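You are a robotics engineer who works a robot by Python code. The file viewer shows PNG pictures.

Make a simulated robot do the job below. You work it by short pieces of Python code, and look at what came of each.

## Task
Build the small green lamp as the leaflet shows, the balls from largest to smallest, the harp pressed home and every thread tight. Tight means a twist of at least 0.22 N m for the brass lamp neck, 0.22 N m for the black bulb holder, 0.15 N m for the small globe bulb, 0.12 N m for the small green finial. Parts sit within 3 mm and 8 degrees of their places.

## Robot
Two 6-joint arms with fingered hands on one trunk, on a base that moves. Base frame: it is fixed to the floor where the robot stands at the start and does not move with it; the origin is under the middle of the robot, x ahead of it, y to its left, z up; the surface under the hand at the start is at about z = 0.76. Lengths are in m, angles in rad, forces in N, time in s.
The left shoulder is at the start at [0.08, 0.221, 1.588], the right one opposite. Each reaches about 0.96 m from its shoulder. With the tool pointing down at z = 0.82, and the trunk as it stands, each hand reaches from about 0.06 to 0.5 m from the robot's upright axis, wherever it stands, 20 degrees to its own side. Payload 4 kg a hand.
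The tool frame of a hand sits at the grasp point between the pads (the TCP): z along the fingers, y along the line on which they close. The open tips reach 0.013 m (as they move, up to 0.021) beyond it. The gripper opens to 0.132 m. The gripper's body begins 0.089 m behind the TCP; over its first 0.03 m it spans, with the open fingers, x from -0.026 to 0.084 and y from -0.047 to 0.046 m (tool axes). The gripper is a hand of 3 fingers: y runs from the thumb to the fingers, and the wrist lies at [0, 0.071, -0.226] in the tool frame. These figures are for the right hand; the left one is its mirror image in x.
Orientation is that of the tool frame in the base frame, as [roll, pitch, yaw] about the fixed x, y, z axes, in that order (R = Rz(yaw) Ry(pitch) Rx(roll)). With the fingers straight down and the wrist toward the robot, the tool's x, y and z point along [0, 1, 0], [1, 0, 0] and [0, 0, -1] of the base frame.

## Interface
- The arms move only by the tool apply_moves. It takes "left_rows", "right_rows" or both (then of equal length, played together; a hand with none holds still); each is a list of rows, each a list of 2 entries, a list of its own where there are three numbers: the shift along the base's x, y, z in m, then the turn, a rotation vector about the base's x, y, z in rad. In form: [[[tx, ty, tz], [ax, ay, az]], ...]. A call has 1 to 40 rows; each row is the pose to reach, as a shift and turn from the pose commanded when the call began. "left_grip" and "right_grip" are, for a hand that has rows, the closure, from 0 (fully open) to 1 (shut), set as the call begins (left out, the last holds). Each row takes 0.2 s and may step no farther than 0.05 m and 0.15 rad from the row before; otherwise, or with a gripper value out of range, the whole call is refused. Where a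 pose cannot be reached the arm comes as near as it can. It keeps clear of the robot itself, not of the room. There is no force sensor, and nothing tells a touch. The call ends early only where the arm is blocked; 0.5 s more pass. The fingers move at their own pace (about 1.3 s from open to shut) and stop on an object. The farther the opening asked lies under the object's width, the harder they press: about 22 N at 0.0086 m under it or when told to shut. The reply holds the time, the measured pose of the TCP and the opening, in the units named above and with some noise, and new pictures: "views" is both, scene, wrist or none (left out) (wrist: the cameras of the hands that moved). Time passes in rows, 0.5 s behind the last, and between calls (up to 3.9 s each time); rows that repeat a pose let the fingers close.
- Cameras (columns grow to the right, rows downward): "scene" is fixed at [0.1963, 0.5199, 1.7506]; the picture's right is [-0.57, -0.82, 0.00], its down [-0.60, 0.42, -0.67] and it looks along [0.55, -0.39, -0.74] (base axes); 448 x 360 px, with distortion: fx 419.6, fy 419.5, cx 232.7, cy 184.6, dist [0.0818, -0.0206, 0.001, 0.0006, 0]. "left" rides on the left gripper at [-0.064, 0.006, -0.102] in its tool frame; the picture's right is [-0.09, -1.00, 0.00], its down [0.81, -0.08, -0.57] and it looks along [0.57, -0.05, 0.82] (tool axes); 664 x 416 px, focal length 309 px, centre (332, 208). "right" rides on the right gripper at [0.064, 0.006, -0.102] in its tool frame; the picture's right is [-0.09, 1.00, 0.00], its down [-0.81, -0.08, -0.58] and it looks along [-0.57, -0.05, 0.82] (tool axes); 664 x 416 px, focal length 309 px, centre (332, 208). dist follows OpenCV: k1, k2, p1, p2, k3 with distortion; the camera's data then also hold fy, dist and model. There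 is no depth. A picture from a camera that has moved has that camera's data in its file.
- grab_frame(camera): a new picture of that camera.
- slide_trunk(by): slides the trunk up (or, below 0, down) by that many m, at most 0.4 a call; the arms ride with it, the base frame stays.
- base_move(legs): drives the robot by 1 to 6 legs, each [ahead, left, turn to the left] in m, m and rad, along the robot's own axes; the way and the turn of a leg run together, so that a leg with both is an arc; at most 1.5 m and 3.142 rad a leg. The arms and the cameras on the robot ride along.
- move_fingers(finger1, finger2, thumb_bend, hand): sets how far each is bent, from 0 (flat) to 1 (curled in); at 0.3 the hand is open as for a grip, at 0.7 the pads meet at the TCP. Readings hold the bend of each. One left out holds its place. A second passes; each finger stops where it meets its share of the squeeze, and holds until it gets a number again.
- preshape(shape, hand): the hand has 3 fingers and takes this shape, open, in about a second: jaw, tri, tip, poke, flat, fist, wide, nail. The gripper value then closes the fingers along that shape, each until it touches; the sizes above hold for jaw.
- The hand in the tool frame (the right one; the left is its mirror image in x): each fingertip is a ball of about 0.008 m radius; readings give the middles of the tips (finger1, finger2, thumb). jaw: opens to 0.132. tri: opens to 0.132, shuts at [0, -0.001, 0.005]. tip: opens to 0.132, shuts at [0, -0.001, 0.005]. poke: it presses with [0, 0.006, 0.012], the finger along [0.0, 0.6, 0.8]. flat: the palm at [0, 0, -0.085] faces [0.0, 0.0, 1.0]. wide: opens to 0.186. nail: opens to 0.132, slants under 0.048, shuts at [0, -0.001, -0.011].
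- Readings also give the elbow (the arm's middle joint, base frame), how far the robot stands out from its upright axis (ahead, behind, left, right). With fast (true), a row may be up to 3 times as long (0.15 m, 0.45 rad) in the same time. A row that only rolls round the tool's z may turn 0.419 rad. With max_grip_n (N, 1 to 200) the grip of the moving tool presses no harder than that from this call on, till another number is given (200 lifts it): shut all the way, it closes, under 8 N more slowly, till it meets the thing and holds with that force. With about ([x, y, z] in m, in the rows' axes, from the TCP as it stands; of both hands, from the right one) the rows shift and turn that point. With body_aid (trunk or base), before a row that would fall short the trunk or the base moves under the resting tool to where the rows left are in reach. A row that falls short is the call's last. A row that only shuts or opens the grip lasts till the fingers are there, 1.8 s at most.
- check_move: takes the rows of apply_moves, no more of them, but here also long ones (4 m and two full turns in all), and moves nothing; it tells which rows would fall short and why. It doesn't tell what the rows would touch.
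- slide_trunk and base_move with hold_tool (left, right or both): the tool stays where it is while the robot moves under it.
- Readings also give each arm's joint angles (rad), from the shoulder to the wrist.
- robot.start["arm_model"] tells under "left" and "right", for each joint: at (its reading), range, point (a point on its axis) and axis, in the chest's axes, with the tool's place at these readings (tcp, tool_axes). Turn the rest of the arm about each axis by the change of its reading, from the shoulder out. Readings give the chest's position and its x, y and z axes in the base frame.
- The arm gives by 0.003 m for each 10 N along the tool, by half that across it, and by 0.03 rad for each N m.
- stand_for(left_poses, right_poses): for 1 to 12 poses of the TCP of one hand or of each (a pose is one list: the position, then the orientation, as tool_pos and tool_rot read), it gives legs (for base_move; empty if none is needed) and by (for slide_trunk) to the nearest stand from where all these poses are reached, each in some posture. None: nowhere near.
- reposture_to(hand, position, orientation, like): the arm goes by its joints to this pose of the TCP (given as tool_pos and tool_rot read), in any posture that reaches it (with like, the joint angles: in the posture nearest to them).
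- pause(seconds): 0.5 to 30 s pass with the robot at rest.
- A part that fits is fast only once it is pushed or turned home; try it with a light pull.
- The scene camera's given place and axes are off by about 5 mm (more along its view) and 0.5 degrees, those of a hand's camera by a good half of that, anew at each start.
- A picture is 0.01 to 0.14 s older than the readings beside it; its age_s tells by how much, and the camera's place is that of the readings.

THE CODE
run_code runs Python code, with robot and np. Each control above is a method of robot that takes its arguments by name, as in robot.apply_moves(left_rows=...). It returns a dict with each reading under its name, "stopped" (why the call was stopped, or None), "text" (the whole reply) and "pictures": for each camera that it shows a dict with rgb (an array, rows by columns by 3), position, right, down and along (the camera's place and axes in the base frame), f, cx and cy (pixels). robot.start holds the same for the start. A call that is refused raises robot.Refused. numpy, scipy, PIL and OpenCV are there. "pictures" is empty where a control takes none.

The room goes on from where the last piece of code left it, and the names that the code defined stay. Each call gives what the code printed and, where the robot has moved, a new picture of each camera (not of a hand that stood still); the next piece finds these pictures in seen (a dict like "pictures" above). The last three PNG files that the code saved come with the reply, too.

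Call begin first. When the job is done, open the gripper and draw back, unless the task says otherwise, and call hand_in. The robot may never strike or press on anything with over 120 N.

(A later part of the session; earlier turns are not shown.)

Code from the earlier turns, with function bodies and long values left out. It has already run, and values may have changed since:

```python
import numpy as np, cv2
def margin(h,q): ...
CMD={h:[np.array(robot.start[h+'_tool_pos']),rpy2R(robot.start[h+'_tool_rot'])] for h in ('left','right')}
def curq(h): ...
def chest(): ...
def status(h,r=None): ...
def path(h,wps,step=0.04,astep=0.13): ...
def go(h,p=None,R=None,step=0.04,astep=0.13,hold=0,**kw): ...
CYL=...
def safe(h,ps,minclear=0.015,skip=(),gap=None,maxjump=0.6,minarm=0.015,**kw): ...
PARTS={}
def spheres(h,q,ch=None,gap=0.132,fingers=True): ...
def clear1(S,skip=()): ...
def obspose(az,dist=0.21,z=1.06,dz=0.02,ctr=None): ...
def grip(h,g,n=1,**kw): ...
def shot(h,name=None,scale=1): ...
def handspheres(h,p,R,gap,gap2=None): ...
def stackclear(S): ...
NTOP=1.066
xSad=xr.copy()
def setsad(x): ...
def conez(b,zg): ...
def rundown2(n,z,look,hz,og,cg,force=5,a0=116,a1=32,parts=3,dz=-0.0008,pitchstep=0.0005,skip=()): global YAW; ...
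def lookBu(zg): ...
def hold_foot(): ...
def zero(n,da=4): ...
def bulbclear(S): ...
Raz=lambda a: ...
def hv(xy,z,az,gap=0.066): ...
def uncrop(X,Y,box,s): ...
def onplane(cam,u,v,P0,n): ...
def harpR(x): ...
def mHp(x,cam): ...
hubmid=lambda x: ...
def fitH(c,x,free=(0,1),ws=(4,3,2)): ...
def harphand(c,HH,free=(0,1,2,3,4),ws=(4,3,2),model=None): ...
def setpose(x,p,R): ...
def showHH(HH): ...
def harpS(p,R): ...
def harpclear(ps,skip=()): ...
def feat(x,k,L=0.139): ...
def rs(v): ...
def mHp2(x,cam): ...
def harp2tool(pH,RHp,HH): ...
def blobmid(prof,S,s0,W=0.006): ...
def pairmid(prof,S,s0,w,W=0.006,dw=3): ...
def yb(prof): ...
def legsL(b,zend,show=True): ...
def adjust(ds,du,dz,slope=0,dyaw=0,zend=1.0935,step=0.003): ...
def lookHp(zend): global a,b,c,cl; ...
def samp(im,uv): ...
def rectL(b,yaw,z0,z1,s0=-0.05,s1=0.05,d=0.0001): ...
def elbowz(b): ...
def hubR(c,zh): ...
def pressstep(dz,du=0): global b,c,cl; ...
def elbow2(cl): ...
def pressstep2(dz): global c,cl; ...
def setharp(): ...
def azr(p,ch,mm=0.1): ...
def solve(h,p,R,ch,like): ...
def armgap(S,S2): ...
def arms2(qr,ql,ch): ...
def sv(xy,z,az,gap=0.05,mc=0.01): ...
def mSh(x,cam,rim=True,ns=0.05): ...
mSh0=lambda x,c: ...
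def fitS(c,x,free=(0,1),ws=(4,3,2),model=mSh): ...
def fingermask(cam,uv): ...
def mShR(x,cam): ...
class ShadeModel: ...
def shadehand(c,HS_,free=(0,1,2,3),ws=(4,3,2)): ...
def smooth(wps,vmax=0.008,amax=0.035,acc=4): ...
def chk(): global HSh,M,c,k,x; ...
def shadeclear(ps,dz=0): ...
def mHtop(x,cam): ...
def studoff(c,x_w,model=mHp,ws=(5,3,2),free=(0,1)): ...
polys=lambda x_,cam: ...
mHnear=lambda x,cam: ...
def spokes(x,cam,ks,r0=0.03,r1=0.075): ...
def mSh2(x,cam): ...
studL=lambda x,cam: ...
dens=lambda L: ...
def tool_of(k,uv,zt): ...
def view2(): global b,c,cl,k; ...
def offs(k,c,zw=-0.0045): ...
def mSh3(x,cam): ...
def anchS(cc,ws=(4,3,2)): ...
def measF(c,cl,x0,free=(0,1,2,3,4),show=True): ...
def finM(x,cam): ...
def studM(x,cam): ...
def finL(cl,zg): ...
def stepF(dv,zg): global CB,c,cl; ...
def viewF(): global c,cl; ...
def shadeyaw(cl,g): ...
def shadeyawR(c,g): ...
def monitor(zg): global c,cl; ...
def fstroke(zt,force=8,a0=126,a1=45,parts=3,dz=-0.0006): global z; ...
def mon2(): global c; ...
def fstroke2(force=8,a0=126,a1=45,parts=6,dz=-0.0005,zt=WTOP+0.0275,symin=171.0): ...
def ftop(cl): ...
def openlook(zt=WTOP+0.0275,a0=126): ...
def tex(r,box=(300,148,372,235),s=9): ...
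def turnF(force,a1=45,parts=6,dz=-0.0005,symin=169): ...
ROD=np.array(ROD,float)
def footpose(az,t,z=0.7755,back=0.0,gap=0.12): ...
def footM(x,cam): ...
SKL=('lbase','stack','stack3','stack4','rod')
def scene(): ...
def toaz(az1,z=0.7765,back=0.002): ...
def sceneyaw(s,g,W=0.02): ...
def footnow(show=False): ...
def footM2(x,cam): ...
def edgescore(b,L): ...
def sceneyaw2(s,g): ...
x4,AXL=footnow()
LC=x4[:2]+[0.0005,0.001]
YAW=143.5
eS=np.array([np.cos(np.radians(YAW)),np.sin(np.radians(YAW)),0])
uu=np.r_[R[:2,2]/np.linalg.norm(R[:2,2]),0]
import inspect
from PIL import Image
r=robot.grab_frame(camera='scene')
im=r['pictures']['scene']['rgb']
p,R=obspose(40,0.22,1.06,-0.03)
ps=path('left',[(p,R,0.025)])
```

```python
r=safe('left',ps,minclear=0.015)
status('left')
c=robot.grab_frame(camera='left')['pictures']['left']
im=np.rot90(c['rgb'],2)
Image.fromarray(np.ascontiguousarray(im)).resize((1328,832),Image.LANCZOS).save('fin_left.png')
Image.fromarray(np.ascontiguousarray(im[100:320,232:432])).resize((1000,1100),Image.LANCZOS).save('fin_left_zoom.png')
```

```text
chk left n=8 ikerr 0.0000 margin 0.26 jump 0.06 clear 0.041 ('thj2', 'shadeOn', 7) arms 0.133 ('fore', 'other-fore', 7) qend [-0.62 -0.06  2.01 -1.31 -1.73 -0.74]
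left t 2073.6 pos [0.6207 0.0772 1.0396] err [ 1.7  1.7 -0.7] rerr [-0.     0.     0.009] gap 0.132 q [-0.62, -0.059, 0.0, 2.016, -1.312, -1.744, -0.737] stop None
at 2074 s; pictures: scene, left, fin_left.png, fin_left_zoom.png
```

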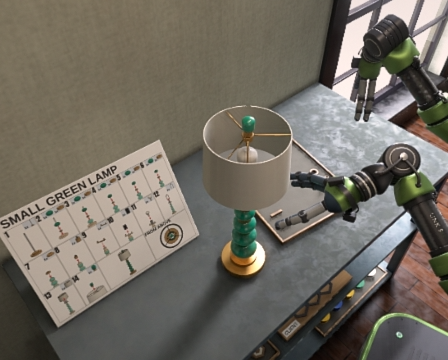

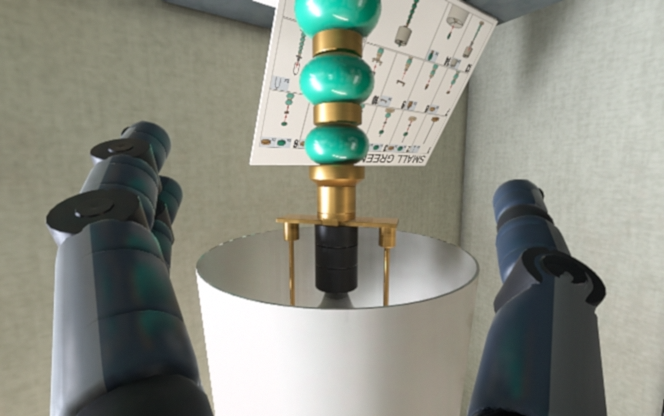

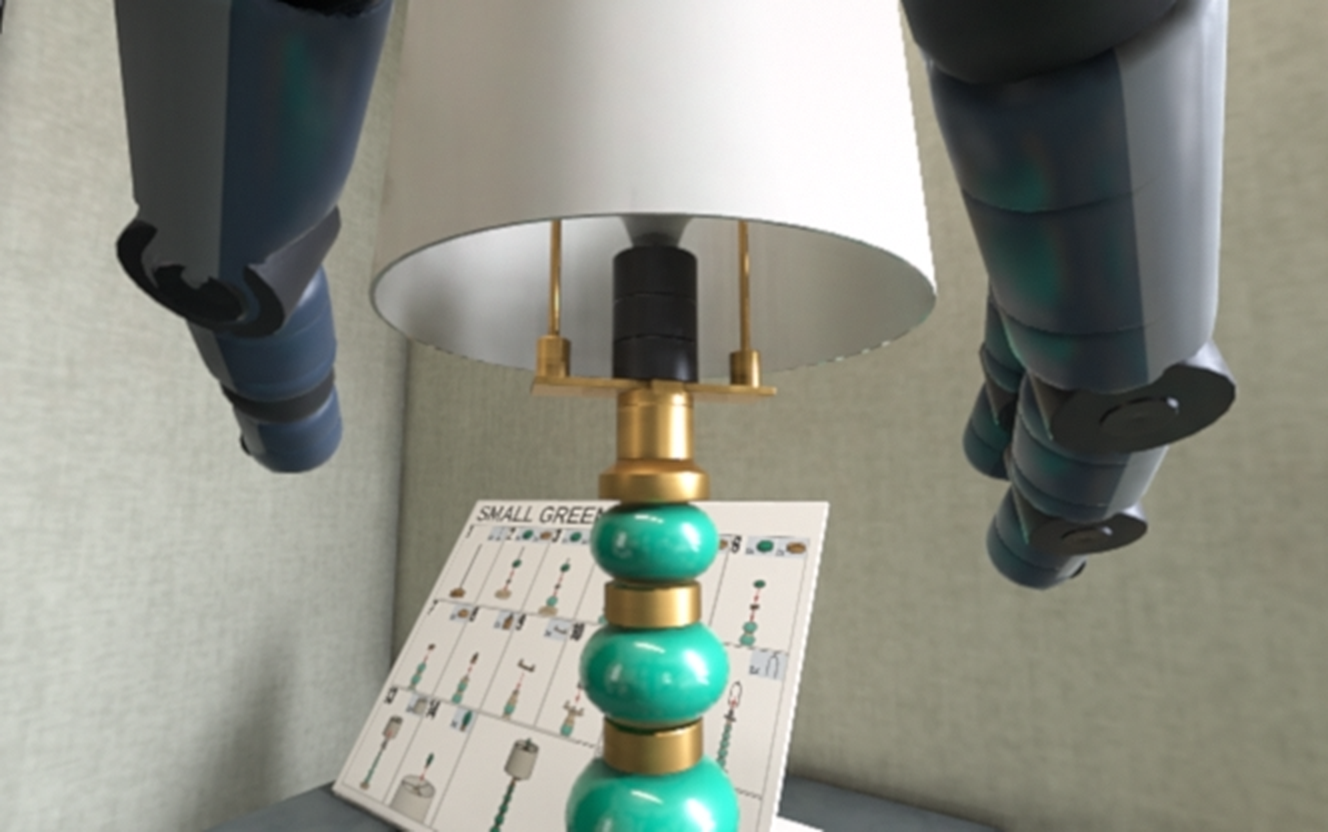

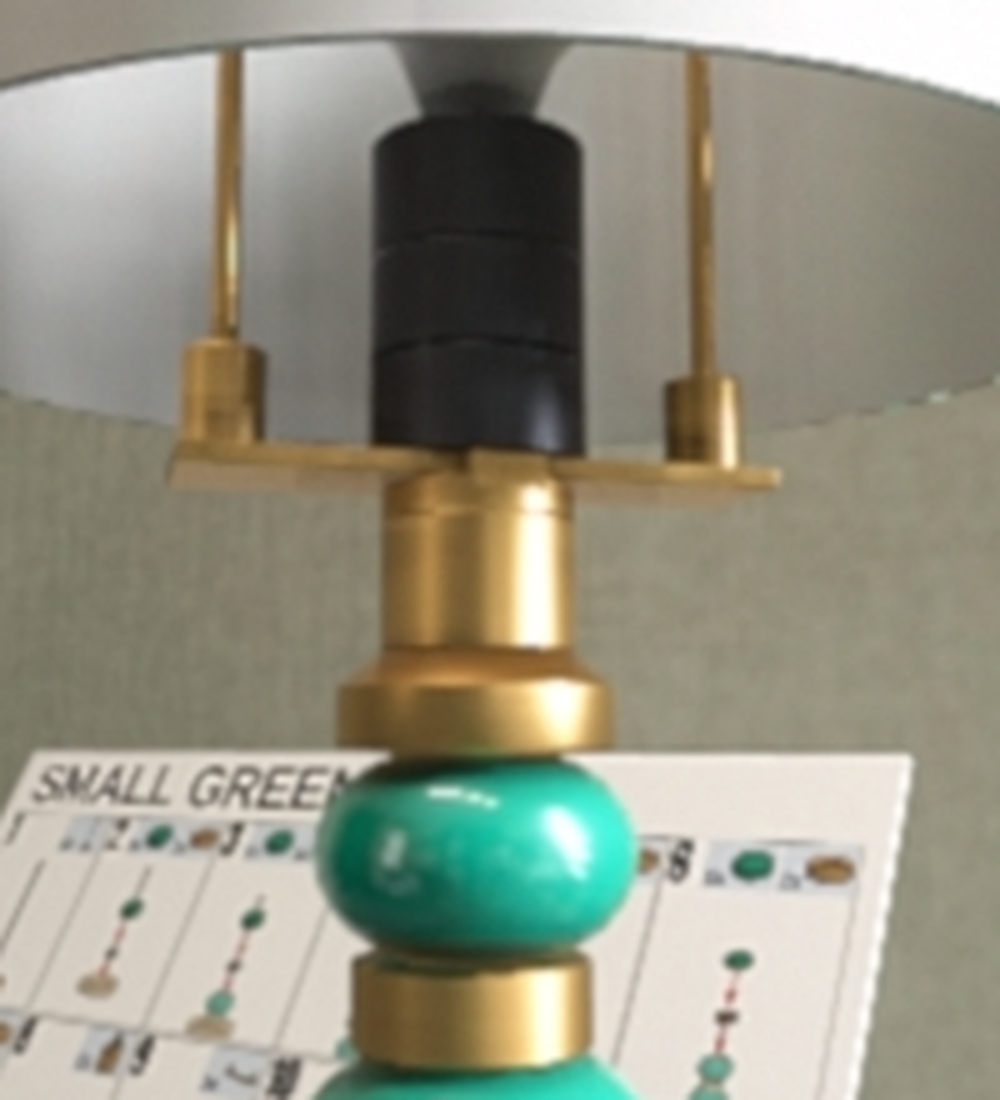

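```python
p,R=obspose(30,0.33,1.03,0.0)
print(p)
ps=path('left',[(p,R,0.025)])
try:
    r=safe('left',ps,minclear=0.015)
except Exception as e:
    print('not moved',repr(e))
status('left'); status('right')
c=robot.grab_frame(camera='left')['pictures']['left']
im=np.rot90(c['rgb'],2)
Image.fromarray(np.ascontiguousarray(im)).resize((1328,832),Image.LANCZOS).save('fin_left.png')
```

```text
[0.514 0.035 1.024]
chk left n=5 ikerr 0.0000 margin 0.24 jump 0.06 clear 0.056 ('f2j2', 'shadeOn', 0) arms 0.139 ('fore', 'other-fore', 0) qend [-0.76 -0.37  2.31 -1.21 -1.77 -0.81]
left t 2075.6 pos [0.5139 0.0372 1.0246] err [-0.1  2.2  0.6] rerr [ 0.001 -0.003  0.006] gap 0.132 q [-0.773, -0.374, 0.0, 2.318, -1.222, -1.78, -0.801] stop None
right t 2075.6 pos [ 0.8008 -0.3279  1.0355] err [0.3 1.  0.3] rerr [-0.    -0.    -0.001] gap 0.1322 q [0.037, 0.274, 0.0, 1.997, -0.63, -1.84, -2.36] stop None
at 2076 s; pictures: scene, left, fin_left.png
```

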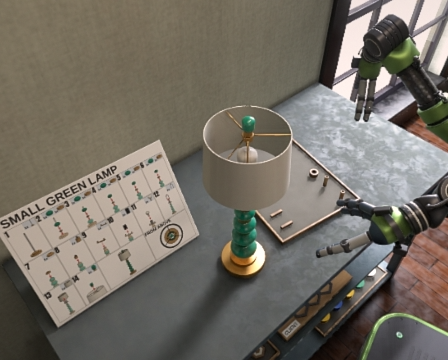

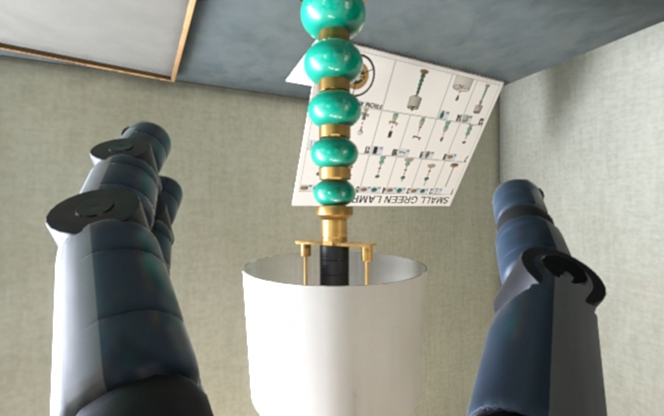

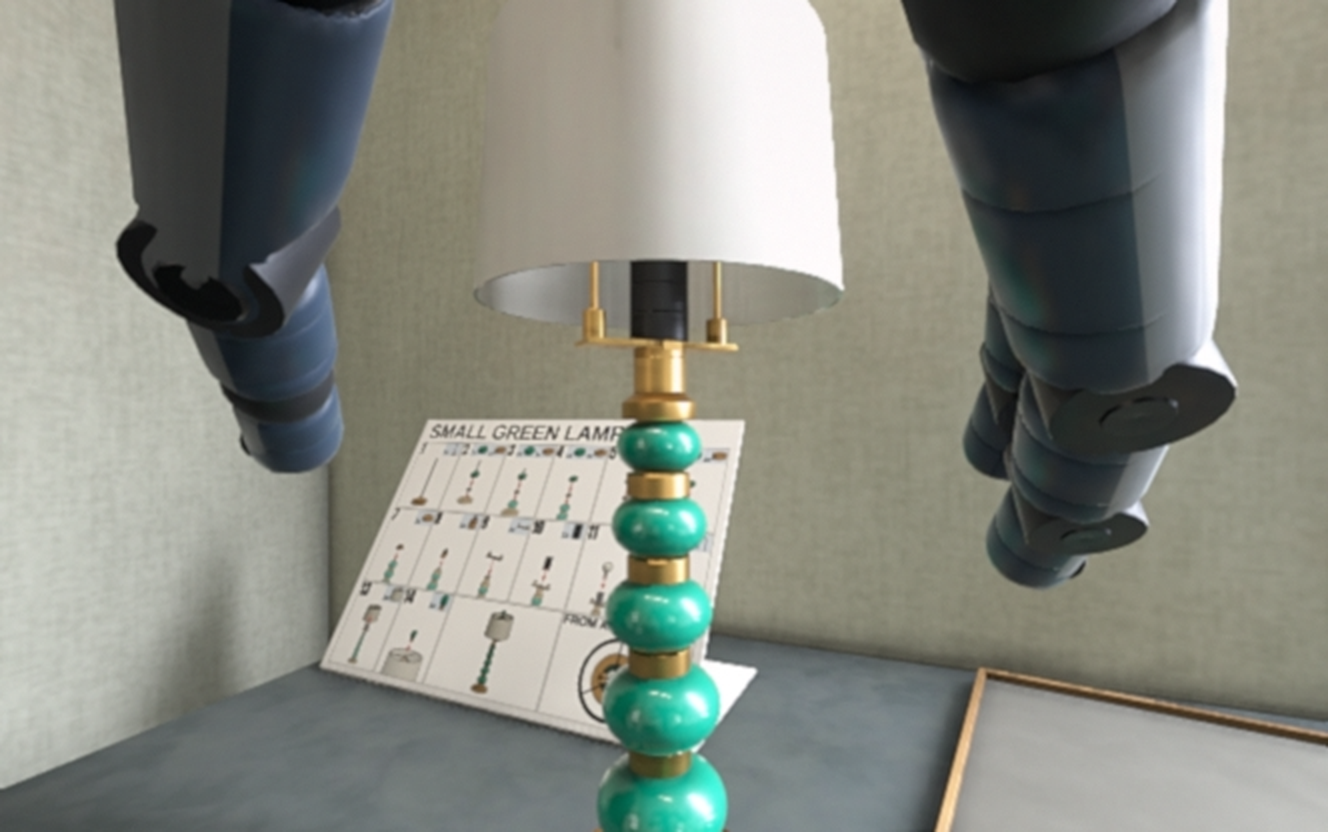

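Request:
hand_in()

```text
Handed in.
```

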